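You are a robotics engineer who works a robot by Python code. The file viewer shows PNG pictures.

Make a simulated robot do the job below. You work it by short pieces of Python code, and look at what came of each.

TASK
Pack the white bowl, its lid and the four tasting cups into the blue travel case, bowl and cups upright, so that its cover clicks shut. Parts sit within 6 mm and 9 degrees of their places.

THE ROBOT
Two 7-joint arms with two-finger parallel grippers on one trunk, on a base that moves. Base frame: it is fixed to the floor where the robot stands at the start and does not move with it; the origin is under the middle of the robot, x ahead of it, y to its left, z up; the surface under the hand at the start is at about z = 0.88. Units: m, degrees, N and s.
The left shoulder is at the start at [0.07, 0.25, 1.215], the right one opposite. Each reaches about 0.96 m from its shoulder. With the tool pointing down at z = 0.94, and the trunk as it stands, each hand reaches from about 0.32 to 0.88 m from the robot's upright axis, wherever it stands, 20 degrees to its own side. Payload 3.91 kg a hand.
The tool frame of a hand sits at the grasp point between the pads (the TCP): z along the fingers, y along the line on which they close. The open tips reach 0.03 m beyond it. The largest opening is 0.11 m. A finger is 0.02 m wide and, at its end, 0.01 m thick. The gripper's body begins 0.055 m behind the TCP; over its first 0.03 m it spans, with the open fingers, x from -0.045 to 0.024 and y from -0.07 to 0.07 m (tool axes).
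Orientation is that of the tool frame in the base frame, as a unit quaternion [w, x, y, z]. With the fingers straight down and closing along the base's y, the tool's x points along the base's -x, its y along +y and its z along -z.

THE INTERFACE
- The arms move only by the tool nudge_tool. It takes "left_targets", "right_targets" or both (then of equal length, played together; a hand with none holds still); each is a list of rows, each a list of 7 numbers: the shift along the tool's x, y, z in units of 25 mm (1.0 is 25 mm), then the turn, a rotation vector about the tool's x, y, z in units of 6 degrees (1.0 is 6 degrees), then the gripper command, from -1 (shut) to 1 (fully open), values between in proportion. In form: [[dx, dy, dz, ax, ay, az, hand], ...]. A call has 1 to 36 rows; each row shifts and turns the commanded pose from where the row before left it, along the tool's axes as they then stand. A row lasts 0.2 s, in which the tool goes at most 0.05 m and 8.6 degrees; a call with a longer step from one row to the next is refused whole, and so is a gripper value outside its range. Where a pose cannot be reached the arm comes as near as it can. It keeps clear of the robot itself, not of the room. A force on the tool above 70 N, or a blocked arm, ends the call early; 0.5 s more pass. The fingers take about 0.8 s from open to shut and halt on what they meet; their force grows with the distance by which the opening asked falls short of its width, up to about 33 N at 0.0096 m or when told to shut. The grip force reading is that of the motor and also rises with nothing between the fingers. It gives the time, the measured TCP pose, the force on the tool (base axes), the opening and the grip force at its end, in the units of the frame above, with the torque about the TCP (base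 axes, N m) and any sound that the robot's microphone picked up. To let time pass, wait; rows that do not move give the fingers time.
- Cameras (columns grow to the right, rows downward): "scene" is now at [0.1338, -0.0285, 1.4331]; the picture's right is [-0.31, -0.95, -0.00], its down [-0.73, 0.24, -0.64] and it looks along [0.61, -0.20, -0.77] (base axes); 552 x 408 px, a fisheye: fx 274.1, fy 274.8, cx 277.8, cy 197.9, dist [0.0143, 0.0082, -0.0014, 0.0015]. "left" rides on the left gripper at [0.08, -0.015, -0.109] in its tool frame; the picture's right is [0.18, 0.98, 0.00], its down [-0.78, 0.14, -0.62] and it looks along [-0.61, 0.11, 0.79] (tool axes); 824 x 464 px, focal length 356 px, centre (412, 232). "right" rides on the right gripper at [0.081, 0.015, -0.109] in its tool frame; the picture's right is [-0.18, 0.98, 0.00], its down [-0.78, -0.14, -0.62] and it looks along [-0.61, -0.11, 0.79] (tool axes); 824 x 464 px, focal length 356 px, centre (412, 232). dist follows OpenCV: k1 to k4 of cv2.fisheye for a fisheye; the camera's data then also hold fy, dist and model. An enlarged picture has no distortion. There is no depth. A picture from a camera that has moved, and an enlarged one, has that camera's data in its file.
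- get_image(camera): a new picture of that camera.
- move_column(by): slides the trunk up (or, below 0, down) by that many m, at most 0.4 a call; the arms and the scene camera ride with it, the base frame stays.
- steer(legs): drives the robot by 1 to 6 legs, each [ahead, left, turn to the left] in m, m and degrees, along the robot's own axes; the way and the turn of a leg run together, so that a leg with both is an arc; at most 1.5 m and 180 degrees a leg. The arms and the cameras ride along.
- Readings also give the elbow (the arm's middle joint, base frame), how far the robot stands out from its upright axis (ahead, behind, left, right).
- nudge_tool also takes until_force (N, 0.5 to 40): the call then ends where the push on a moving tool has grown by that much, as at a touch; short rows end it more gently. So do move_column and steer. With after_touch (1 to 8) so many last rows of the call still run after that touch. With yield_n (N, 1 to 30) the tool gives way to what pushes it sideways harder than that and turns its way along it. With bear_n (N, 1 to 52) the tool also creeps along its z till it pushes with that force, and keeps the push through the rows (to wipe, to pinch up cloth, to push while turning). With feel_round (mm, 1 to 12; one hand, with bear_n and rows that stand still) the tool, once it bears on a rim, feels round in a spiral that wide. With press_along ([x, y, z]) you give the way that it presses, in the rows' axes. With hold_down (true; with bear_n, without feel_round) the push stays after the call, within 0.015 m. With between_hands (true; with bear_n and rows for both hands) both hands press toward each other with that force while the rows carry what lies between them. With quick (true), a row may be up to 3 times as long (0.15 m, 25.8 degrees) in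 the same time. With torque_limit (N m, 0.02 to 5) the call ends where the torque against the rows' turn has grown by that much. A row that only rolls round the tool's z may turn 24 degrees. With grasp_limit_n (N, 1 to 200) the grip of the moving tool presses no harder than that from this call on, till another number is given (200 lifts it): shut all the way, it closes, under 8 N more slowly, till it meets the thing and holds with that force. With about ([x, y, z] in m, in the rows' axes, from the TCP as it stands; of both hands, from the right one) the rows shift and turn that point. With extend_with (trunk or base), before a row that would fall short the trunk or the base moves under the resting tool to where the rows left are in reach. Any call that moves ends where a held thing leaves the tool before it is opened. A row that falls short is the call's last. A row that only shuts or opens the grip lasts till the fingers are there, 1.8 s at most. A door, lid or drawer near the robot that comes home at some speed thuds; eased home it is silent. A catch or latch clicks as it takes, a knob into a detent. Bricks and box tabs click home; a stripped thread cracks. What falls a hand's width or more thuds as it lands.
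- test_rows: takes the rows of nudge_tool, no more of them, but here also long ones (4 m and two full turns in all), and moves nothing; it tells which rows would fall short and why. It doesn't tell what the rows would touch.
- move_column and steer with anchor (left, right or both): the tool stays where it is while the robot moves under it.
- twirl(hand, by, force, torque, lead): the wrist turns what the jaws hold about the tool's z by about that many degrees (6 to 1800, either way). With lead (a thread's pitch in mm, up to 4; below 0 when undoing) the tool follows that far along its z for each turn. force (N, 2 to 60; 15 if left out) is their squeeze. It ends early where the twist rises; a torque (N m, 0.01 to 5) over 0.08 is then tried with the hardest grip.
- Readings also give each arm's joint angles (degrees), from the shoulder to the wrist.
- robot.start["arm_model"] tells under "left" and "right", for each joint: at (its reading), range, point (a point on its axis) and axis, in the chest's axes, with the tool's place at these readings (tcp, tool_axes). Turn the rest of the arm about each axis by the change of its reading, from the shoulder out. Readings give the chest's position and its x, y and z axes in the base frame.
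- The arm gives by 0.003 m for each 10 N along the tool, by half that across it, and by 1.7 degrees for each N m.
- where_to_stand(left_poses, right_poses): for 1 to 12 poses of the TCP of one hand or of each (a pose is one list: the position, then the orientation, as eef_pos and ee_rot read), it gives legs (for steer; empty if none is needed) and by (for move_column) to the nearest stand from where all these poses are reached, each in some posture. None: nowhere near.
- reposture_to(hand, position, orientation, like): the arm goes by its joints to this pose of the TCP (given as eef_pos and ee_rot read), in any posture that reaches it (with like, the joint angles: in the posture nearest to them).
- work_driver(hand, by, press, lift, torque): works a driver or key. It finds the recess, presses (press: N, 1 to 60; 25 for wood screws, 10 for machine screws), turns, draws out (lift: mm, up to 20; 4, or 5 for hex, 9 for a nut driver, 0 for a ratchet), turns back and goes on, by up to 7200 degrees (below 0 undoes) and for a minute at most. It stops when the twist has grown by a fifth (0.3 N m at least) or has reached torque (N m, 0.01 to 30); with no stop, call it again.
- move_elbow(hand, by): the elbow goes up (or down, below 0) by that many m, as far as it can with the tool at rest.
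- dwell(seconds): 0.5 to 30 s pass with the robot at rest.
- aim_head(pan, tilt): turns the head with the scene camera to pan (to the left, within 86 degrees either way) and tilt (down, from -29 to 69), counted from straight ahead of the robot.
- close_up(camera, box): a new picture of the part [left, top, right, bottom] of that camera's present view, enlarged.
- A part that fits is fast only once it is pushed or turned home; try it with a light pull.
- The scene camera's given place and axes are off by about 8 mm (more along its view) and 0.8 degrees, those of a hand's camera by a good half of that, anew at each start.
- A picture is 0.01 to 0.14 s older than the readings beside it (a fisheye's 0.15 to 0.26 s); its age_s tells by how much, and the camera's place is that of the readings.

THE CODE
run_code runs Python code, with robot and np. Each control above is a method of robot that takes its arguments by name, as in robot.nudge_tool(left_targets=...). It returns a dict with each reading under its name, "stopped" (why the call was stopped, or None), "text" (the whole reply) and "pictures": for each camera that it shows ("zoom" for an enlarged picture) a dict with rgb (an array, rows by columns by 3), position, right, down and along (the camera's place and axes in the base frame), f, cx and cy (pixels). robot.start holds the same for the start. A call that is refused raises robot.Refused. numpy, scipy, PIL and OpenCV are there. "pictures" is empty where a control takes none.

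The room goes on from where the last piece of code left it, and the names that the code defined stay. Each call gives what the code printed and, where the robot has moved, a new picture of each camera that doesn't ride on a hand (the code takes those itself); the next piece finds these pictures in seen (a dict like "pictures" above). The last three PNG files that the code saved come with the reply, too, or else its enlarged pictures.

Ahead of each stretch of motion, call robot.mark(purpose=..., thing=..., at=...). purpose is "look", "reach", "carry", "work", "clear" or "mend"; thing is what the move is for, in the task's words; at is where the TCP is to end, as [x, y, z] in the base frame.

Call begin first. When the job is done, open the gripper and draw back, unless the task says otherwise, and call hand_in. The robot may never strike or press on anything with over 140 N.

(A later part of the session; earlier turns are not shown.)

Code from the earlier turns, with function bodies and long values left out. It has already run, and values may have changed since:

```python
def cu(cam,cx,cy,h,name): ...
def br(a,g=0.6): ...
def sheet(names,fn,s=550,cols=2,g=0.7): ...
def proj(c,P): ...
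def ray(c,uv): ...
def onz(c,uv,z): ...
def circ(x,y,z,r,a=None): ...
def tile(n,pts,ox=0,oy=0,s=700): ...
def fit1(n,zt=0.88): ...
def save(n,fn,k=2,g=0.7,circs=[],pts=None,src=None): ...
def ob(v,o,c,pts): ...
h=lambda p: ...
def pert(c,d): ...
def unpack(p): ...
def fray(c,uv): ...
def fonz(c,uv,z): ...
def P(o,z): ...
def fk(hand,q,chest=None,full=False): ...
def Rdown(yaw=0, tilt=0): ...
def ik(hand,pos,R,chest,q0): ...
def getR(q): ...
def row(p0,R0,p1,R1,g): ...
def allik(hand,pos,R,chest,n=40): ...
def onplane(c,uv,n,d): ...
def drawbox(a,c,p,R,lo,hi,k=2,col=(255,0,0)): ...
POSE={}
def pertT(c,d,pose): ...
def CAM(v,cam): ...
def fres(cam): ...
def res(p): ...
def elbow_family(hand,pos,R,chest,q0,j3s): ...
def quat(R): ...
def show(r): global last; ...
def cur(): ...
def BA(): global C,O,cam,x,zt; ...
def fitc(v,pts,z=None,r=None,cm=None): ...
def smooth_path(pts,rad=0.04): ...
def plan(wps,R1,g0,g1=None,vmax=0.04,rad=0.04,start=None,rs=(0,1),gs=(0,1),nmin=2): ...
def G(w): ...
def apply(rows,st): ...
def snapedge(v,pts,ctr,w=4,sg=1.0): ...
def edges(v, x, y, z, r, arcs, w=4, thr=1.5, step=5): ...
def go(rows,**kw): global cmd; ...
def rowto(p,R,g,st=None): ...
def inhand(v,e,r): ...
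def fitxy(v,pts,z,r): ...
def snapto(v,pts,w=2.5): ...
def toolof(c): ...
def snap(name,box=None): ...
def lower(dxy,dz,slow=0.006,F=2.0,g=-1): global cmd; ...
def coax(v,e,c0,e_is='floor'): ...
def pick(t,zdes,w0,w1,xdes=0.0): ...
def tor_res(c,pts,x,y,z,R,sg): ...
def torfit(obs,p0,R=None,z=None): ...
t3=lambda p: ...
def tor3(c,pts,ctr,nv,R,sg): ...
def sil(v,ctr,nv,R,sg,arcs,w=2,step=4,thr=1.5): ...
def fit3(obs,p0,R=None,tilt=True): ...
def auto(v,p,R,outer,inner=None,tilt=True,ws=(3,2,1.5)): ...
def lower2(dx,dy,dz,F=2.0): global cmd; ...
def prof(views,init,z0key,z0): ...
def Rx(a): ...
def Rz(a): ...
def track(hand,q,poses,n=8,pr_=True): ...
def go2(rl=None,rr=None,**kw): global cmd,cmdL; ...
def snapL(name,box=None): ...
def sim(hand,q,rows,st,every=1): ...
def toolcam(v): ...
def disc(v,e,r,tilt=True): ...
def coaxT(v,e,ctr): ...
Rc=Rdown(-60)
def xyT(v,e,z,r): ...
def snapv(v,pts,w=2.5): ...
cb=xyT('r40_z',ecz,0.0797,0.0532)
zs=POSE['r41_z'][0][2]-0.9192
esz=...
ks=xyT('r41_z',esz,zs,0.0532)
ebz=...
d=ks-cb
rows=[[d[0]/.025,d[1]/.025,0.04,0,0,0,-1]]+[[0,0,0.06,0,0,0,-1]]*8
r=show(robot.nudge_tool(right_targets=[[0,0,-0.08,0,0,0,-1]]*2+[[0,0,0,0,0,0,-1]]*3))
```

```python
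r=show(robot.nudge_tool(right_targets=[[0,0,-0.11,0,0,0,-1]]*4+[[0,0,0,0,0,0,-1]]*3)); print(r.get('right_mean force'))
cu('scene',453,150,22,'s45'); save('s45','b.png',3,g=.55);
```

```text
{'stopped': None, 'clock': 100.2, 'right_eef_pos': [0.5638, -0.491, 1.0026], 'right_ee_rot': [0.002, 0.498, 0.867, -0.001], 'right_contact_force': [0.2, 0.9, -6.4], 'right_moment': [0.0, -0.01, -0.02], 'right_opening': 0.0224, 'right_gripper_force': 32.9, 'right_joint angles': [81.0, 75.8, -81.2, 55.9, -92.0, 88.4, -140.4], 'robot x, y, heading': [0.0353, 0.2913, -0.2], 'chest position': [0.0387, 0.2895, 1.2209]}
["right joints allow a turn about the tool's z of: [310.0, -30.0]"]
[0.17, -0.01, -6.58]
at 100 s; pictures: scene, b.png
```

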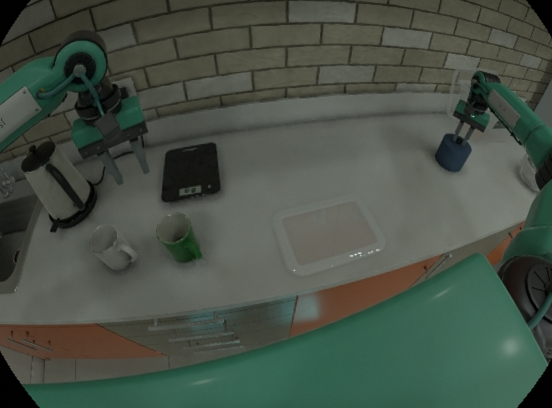

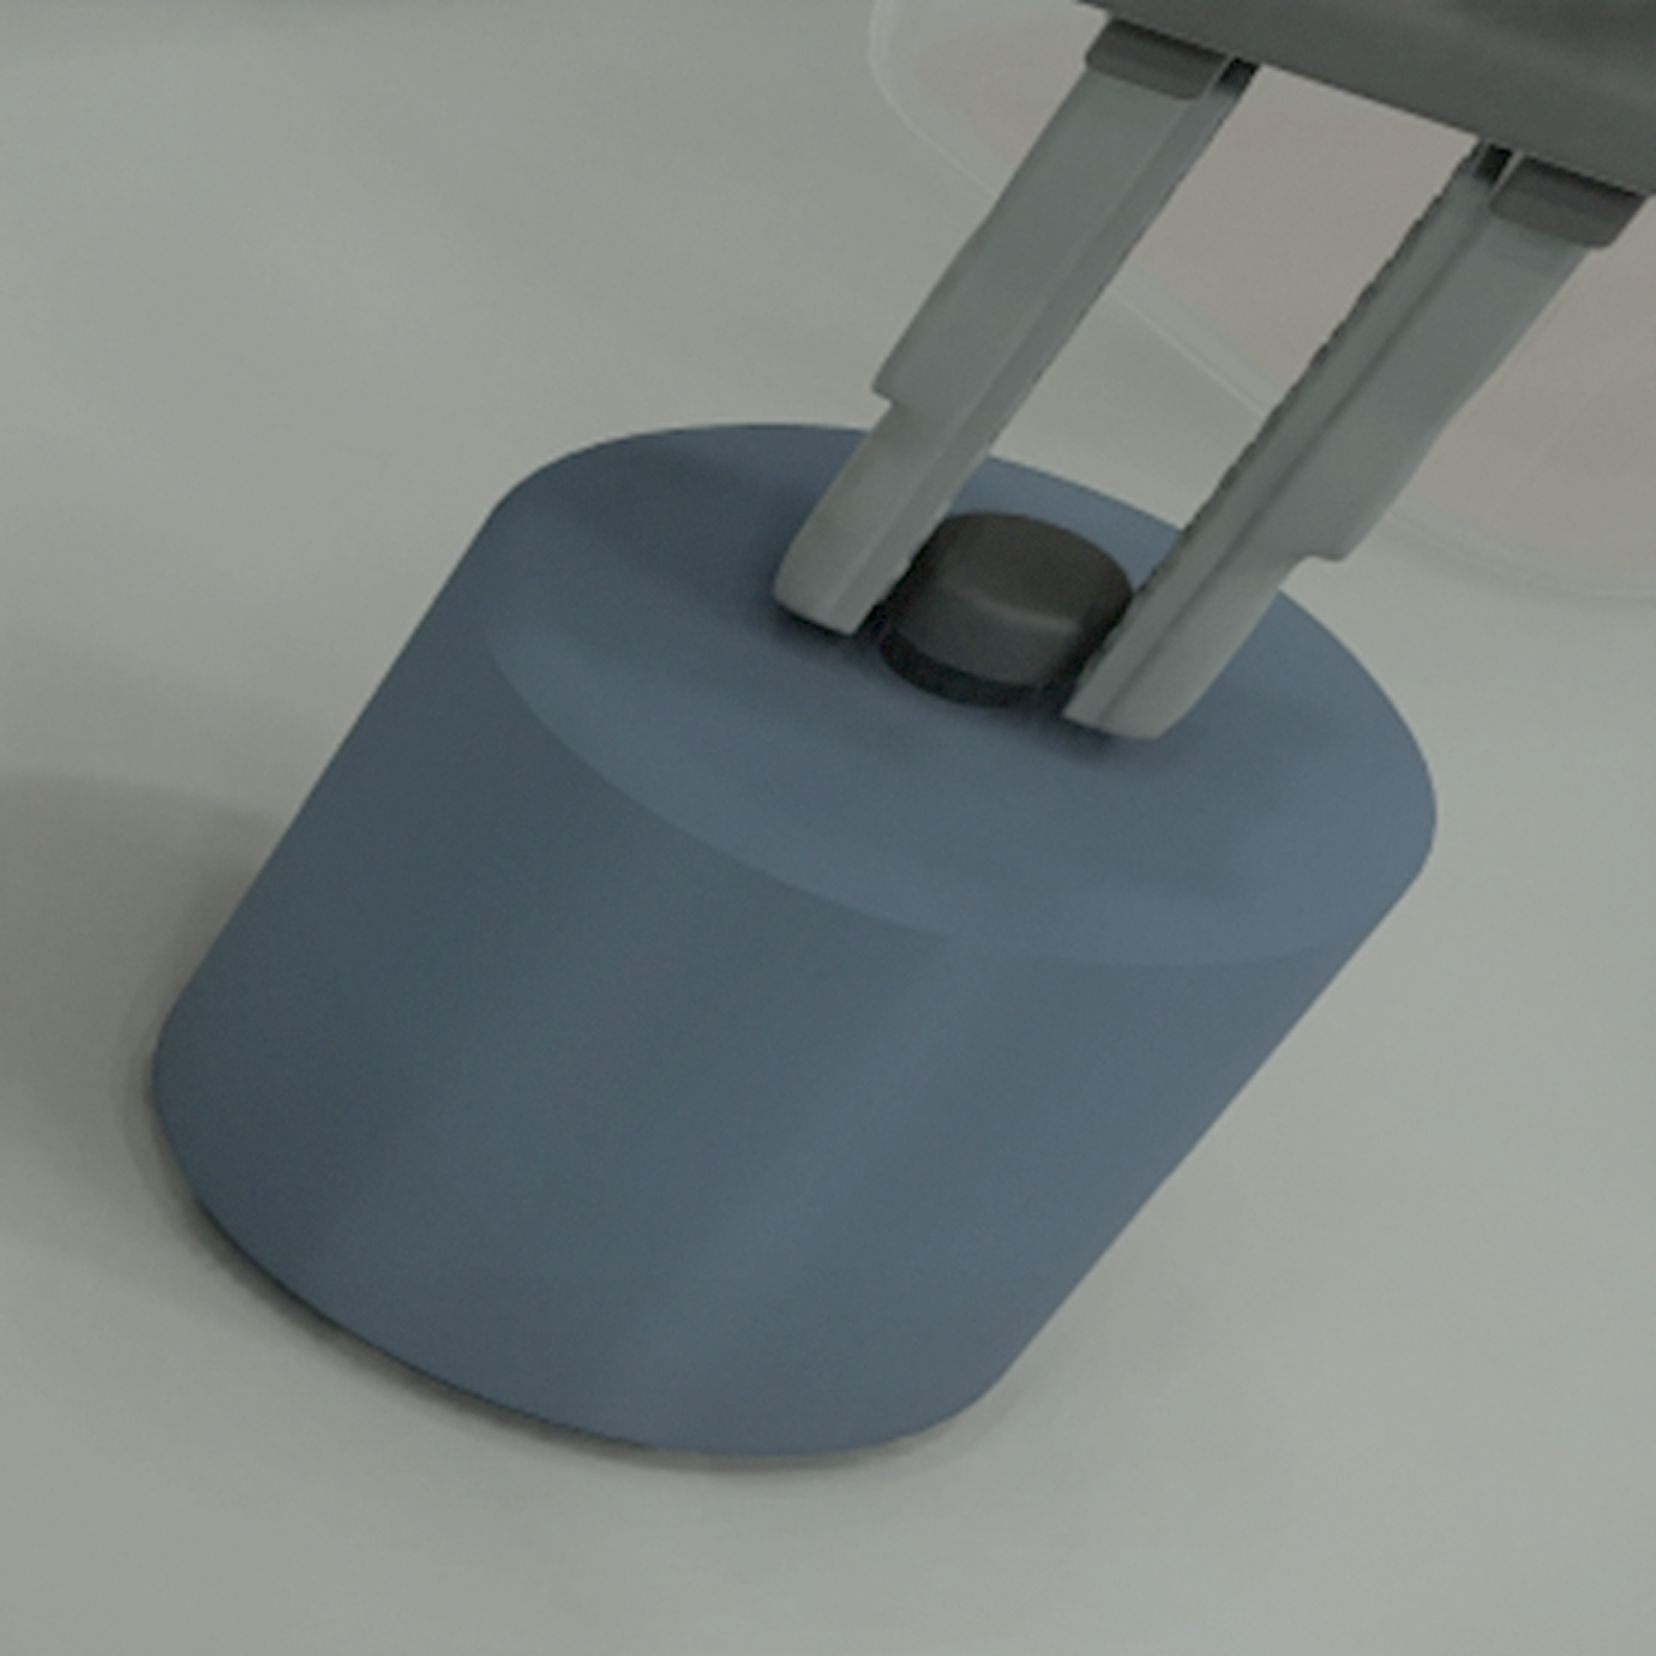

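```python
r=show(robot.nudge_tool(right_targets=[[0,0,0.06,0,0,0,-1]]*3))
assert r['right_contact_force'][2]>-3.5
robot.mark(purpose='clear',thing="blue travel case",at=[0.52,-0.42,1.11])
r=show(robot.nudge_tool(right_targets=[[0,0,0,0,0,0,G(0.05)]]))
p,R=cur(); cmd=(p,Rc)
rows=plan([[p[0],p[1],1.07],[0.52,-0.42,1.11]],Rc,G(0.05),1,vmax=0.035,rad=0.04,start=cmd,gs=(0.1,0.8))
r=go(rows)
cu('scene',453,152,22,'s46'); save('s46','b.png',2,g=.55);
```

```text
{'stopped': None, 'clock': 100.9, 'right_eef_pos': [0.563, -0.4903, 1.0014], 'right_ee_rot': [0.003, 0.498, 0.867, -0.001], 'right_contact_force': [1.0, -2.0, 0.5], 'right_moment': [0.02, -0.06, -0.02], 'right_opening': 0.0224, 'right_gripper_force': 33.1, 'right_joint angles': [80.7, 75.8, -81.2, 55.9, -91.9, 88.0, -140.4], 'robot x, y, heading': [0.0353, 0.2913, -0.2], 'chest position': [0.0383, 0.29, 1.2211]}
["right joints allow a turn about the tool's z of: [310.0, -30.0]"]
{'stopped': None, 'clock': 101.7, 'right_eef_pos': [0.5634, -0.4902, 1.0001], 'right_ee_rot': [0.002, 0.498, 0.867, 0.0], 'right_contact_force': [-0.2, 0.0, 0.1], 'right_moment': [0.03, 0.0, 0.01], 'right_opening': 0.0504, 'right_gripper_force': 0.1, 'right_joint angles': [80.5, 75.8, -81.2, 55.9, -91.7, 87.9, -140.4], 'robot x, y, heading': [0.0353, 0.2913, -0.2], 'chest position': [0.0373, 0.2904, 1.2201]}
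["right joints allow a turn about the tool's z of: [310.0, -30.0]"]
{'stopped': None, 'clock': 103.6, 'right_eef_pos': [0.5186, -0.4202, 1.1102], 'right_ee_rot': [0.001, 0.499, 0.867, 0.001], 'right_contact_force': [0.9, 0.8, -0.3], 'right_moment': [0.04, -0.03, -0.01], 'right_opening': 0.1103, 'right_gripper_force': 0.0, 'right_joint angles': [88.3, 85.0, -75.5, 78.7, -92.8, 102.1, -126.9], 'robot x, y, heading': [0.0353, 0.2913, -0.2], 'chest position': [0.0371, 0.2905, 1.2201]}
["right joints allow a turn about the tool's z of: [290.0, -40.0]"]
cmd [ 0.52 -0.42  1.11] meas-cmd mm [-1.4 -0.2  0.2] [ 0.04 -0.16  0.16]
at 104 s; pictures: scene, b.png
```

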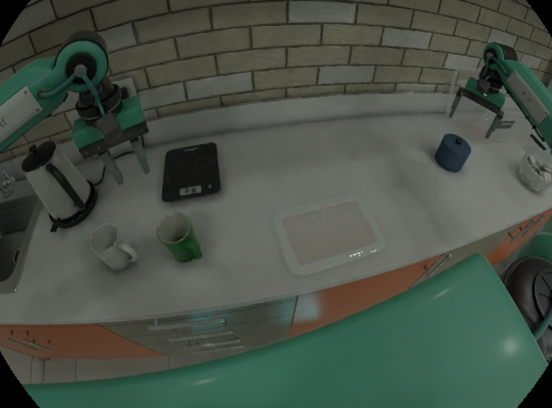

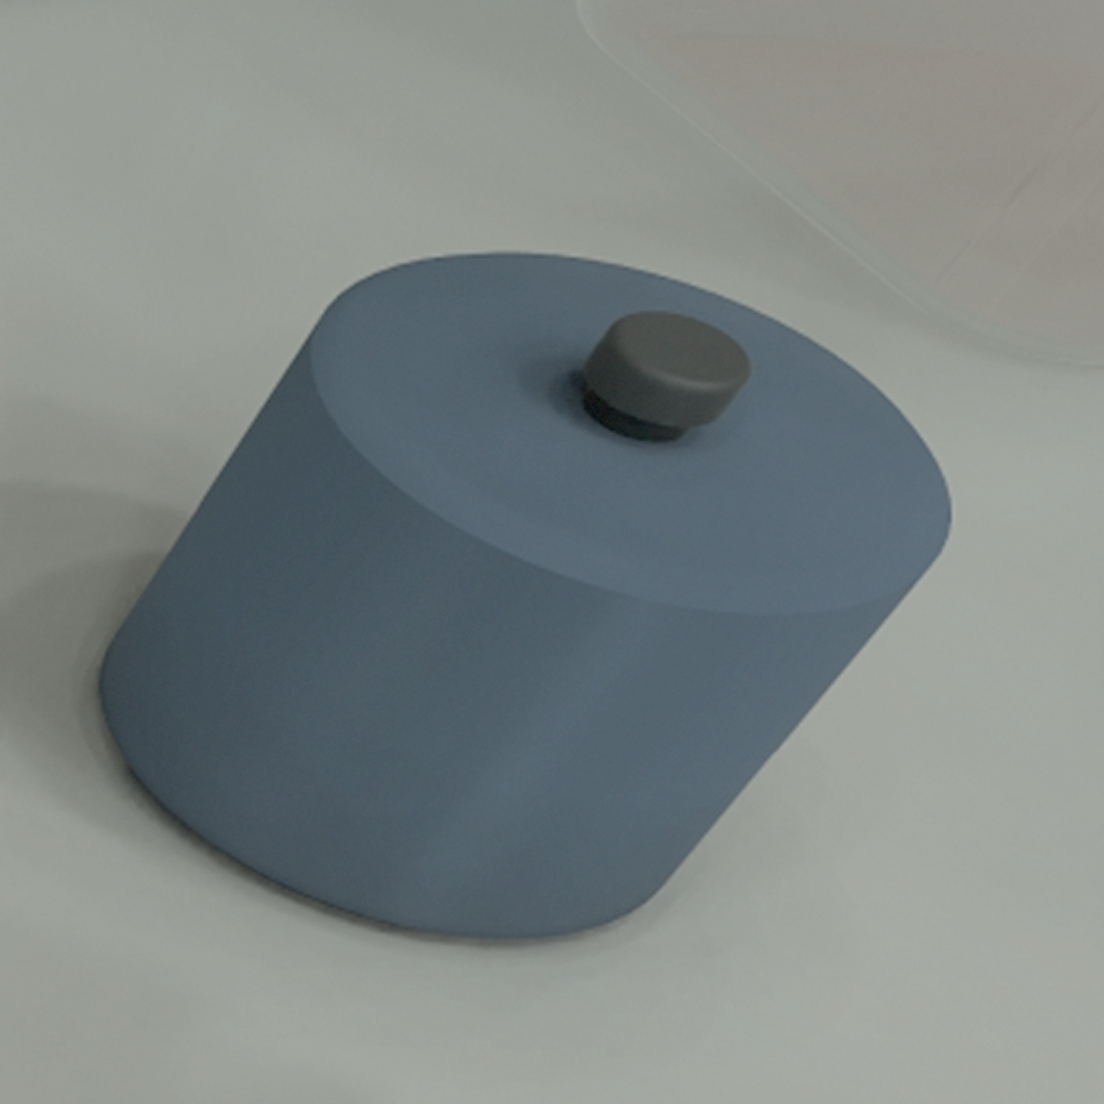

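Request:
hand_in()

```text
Handed in.
```

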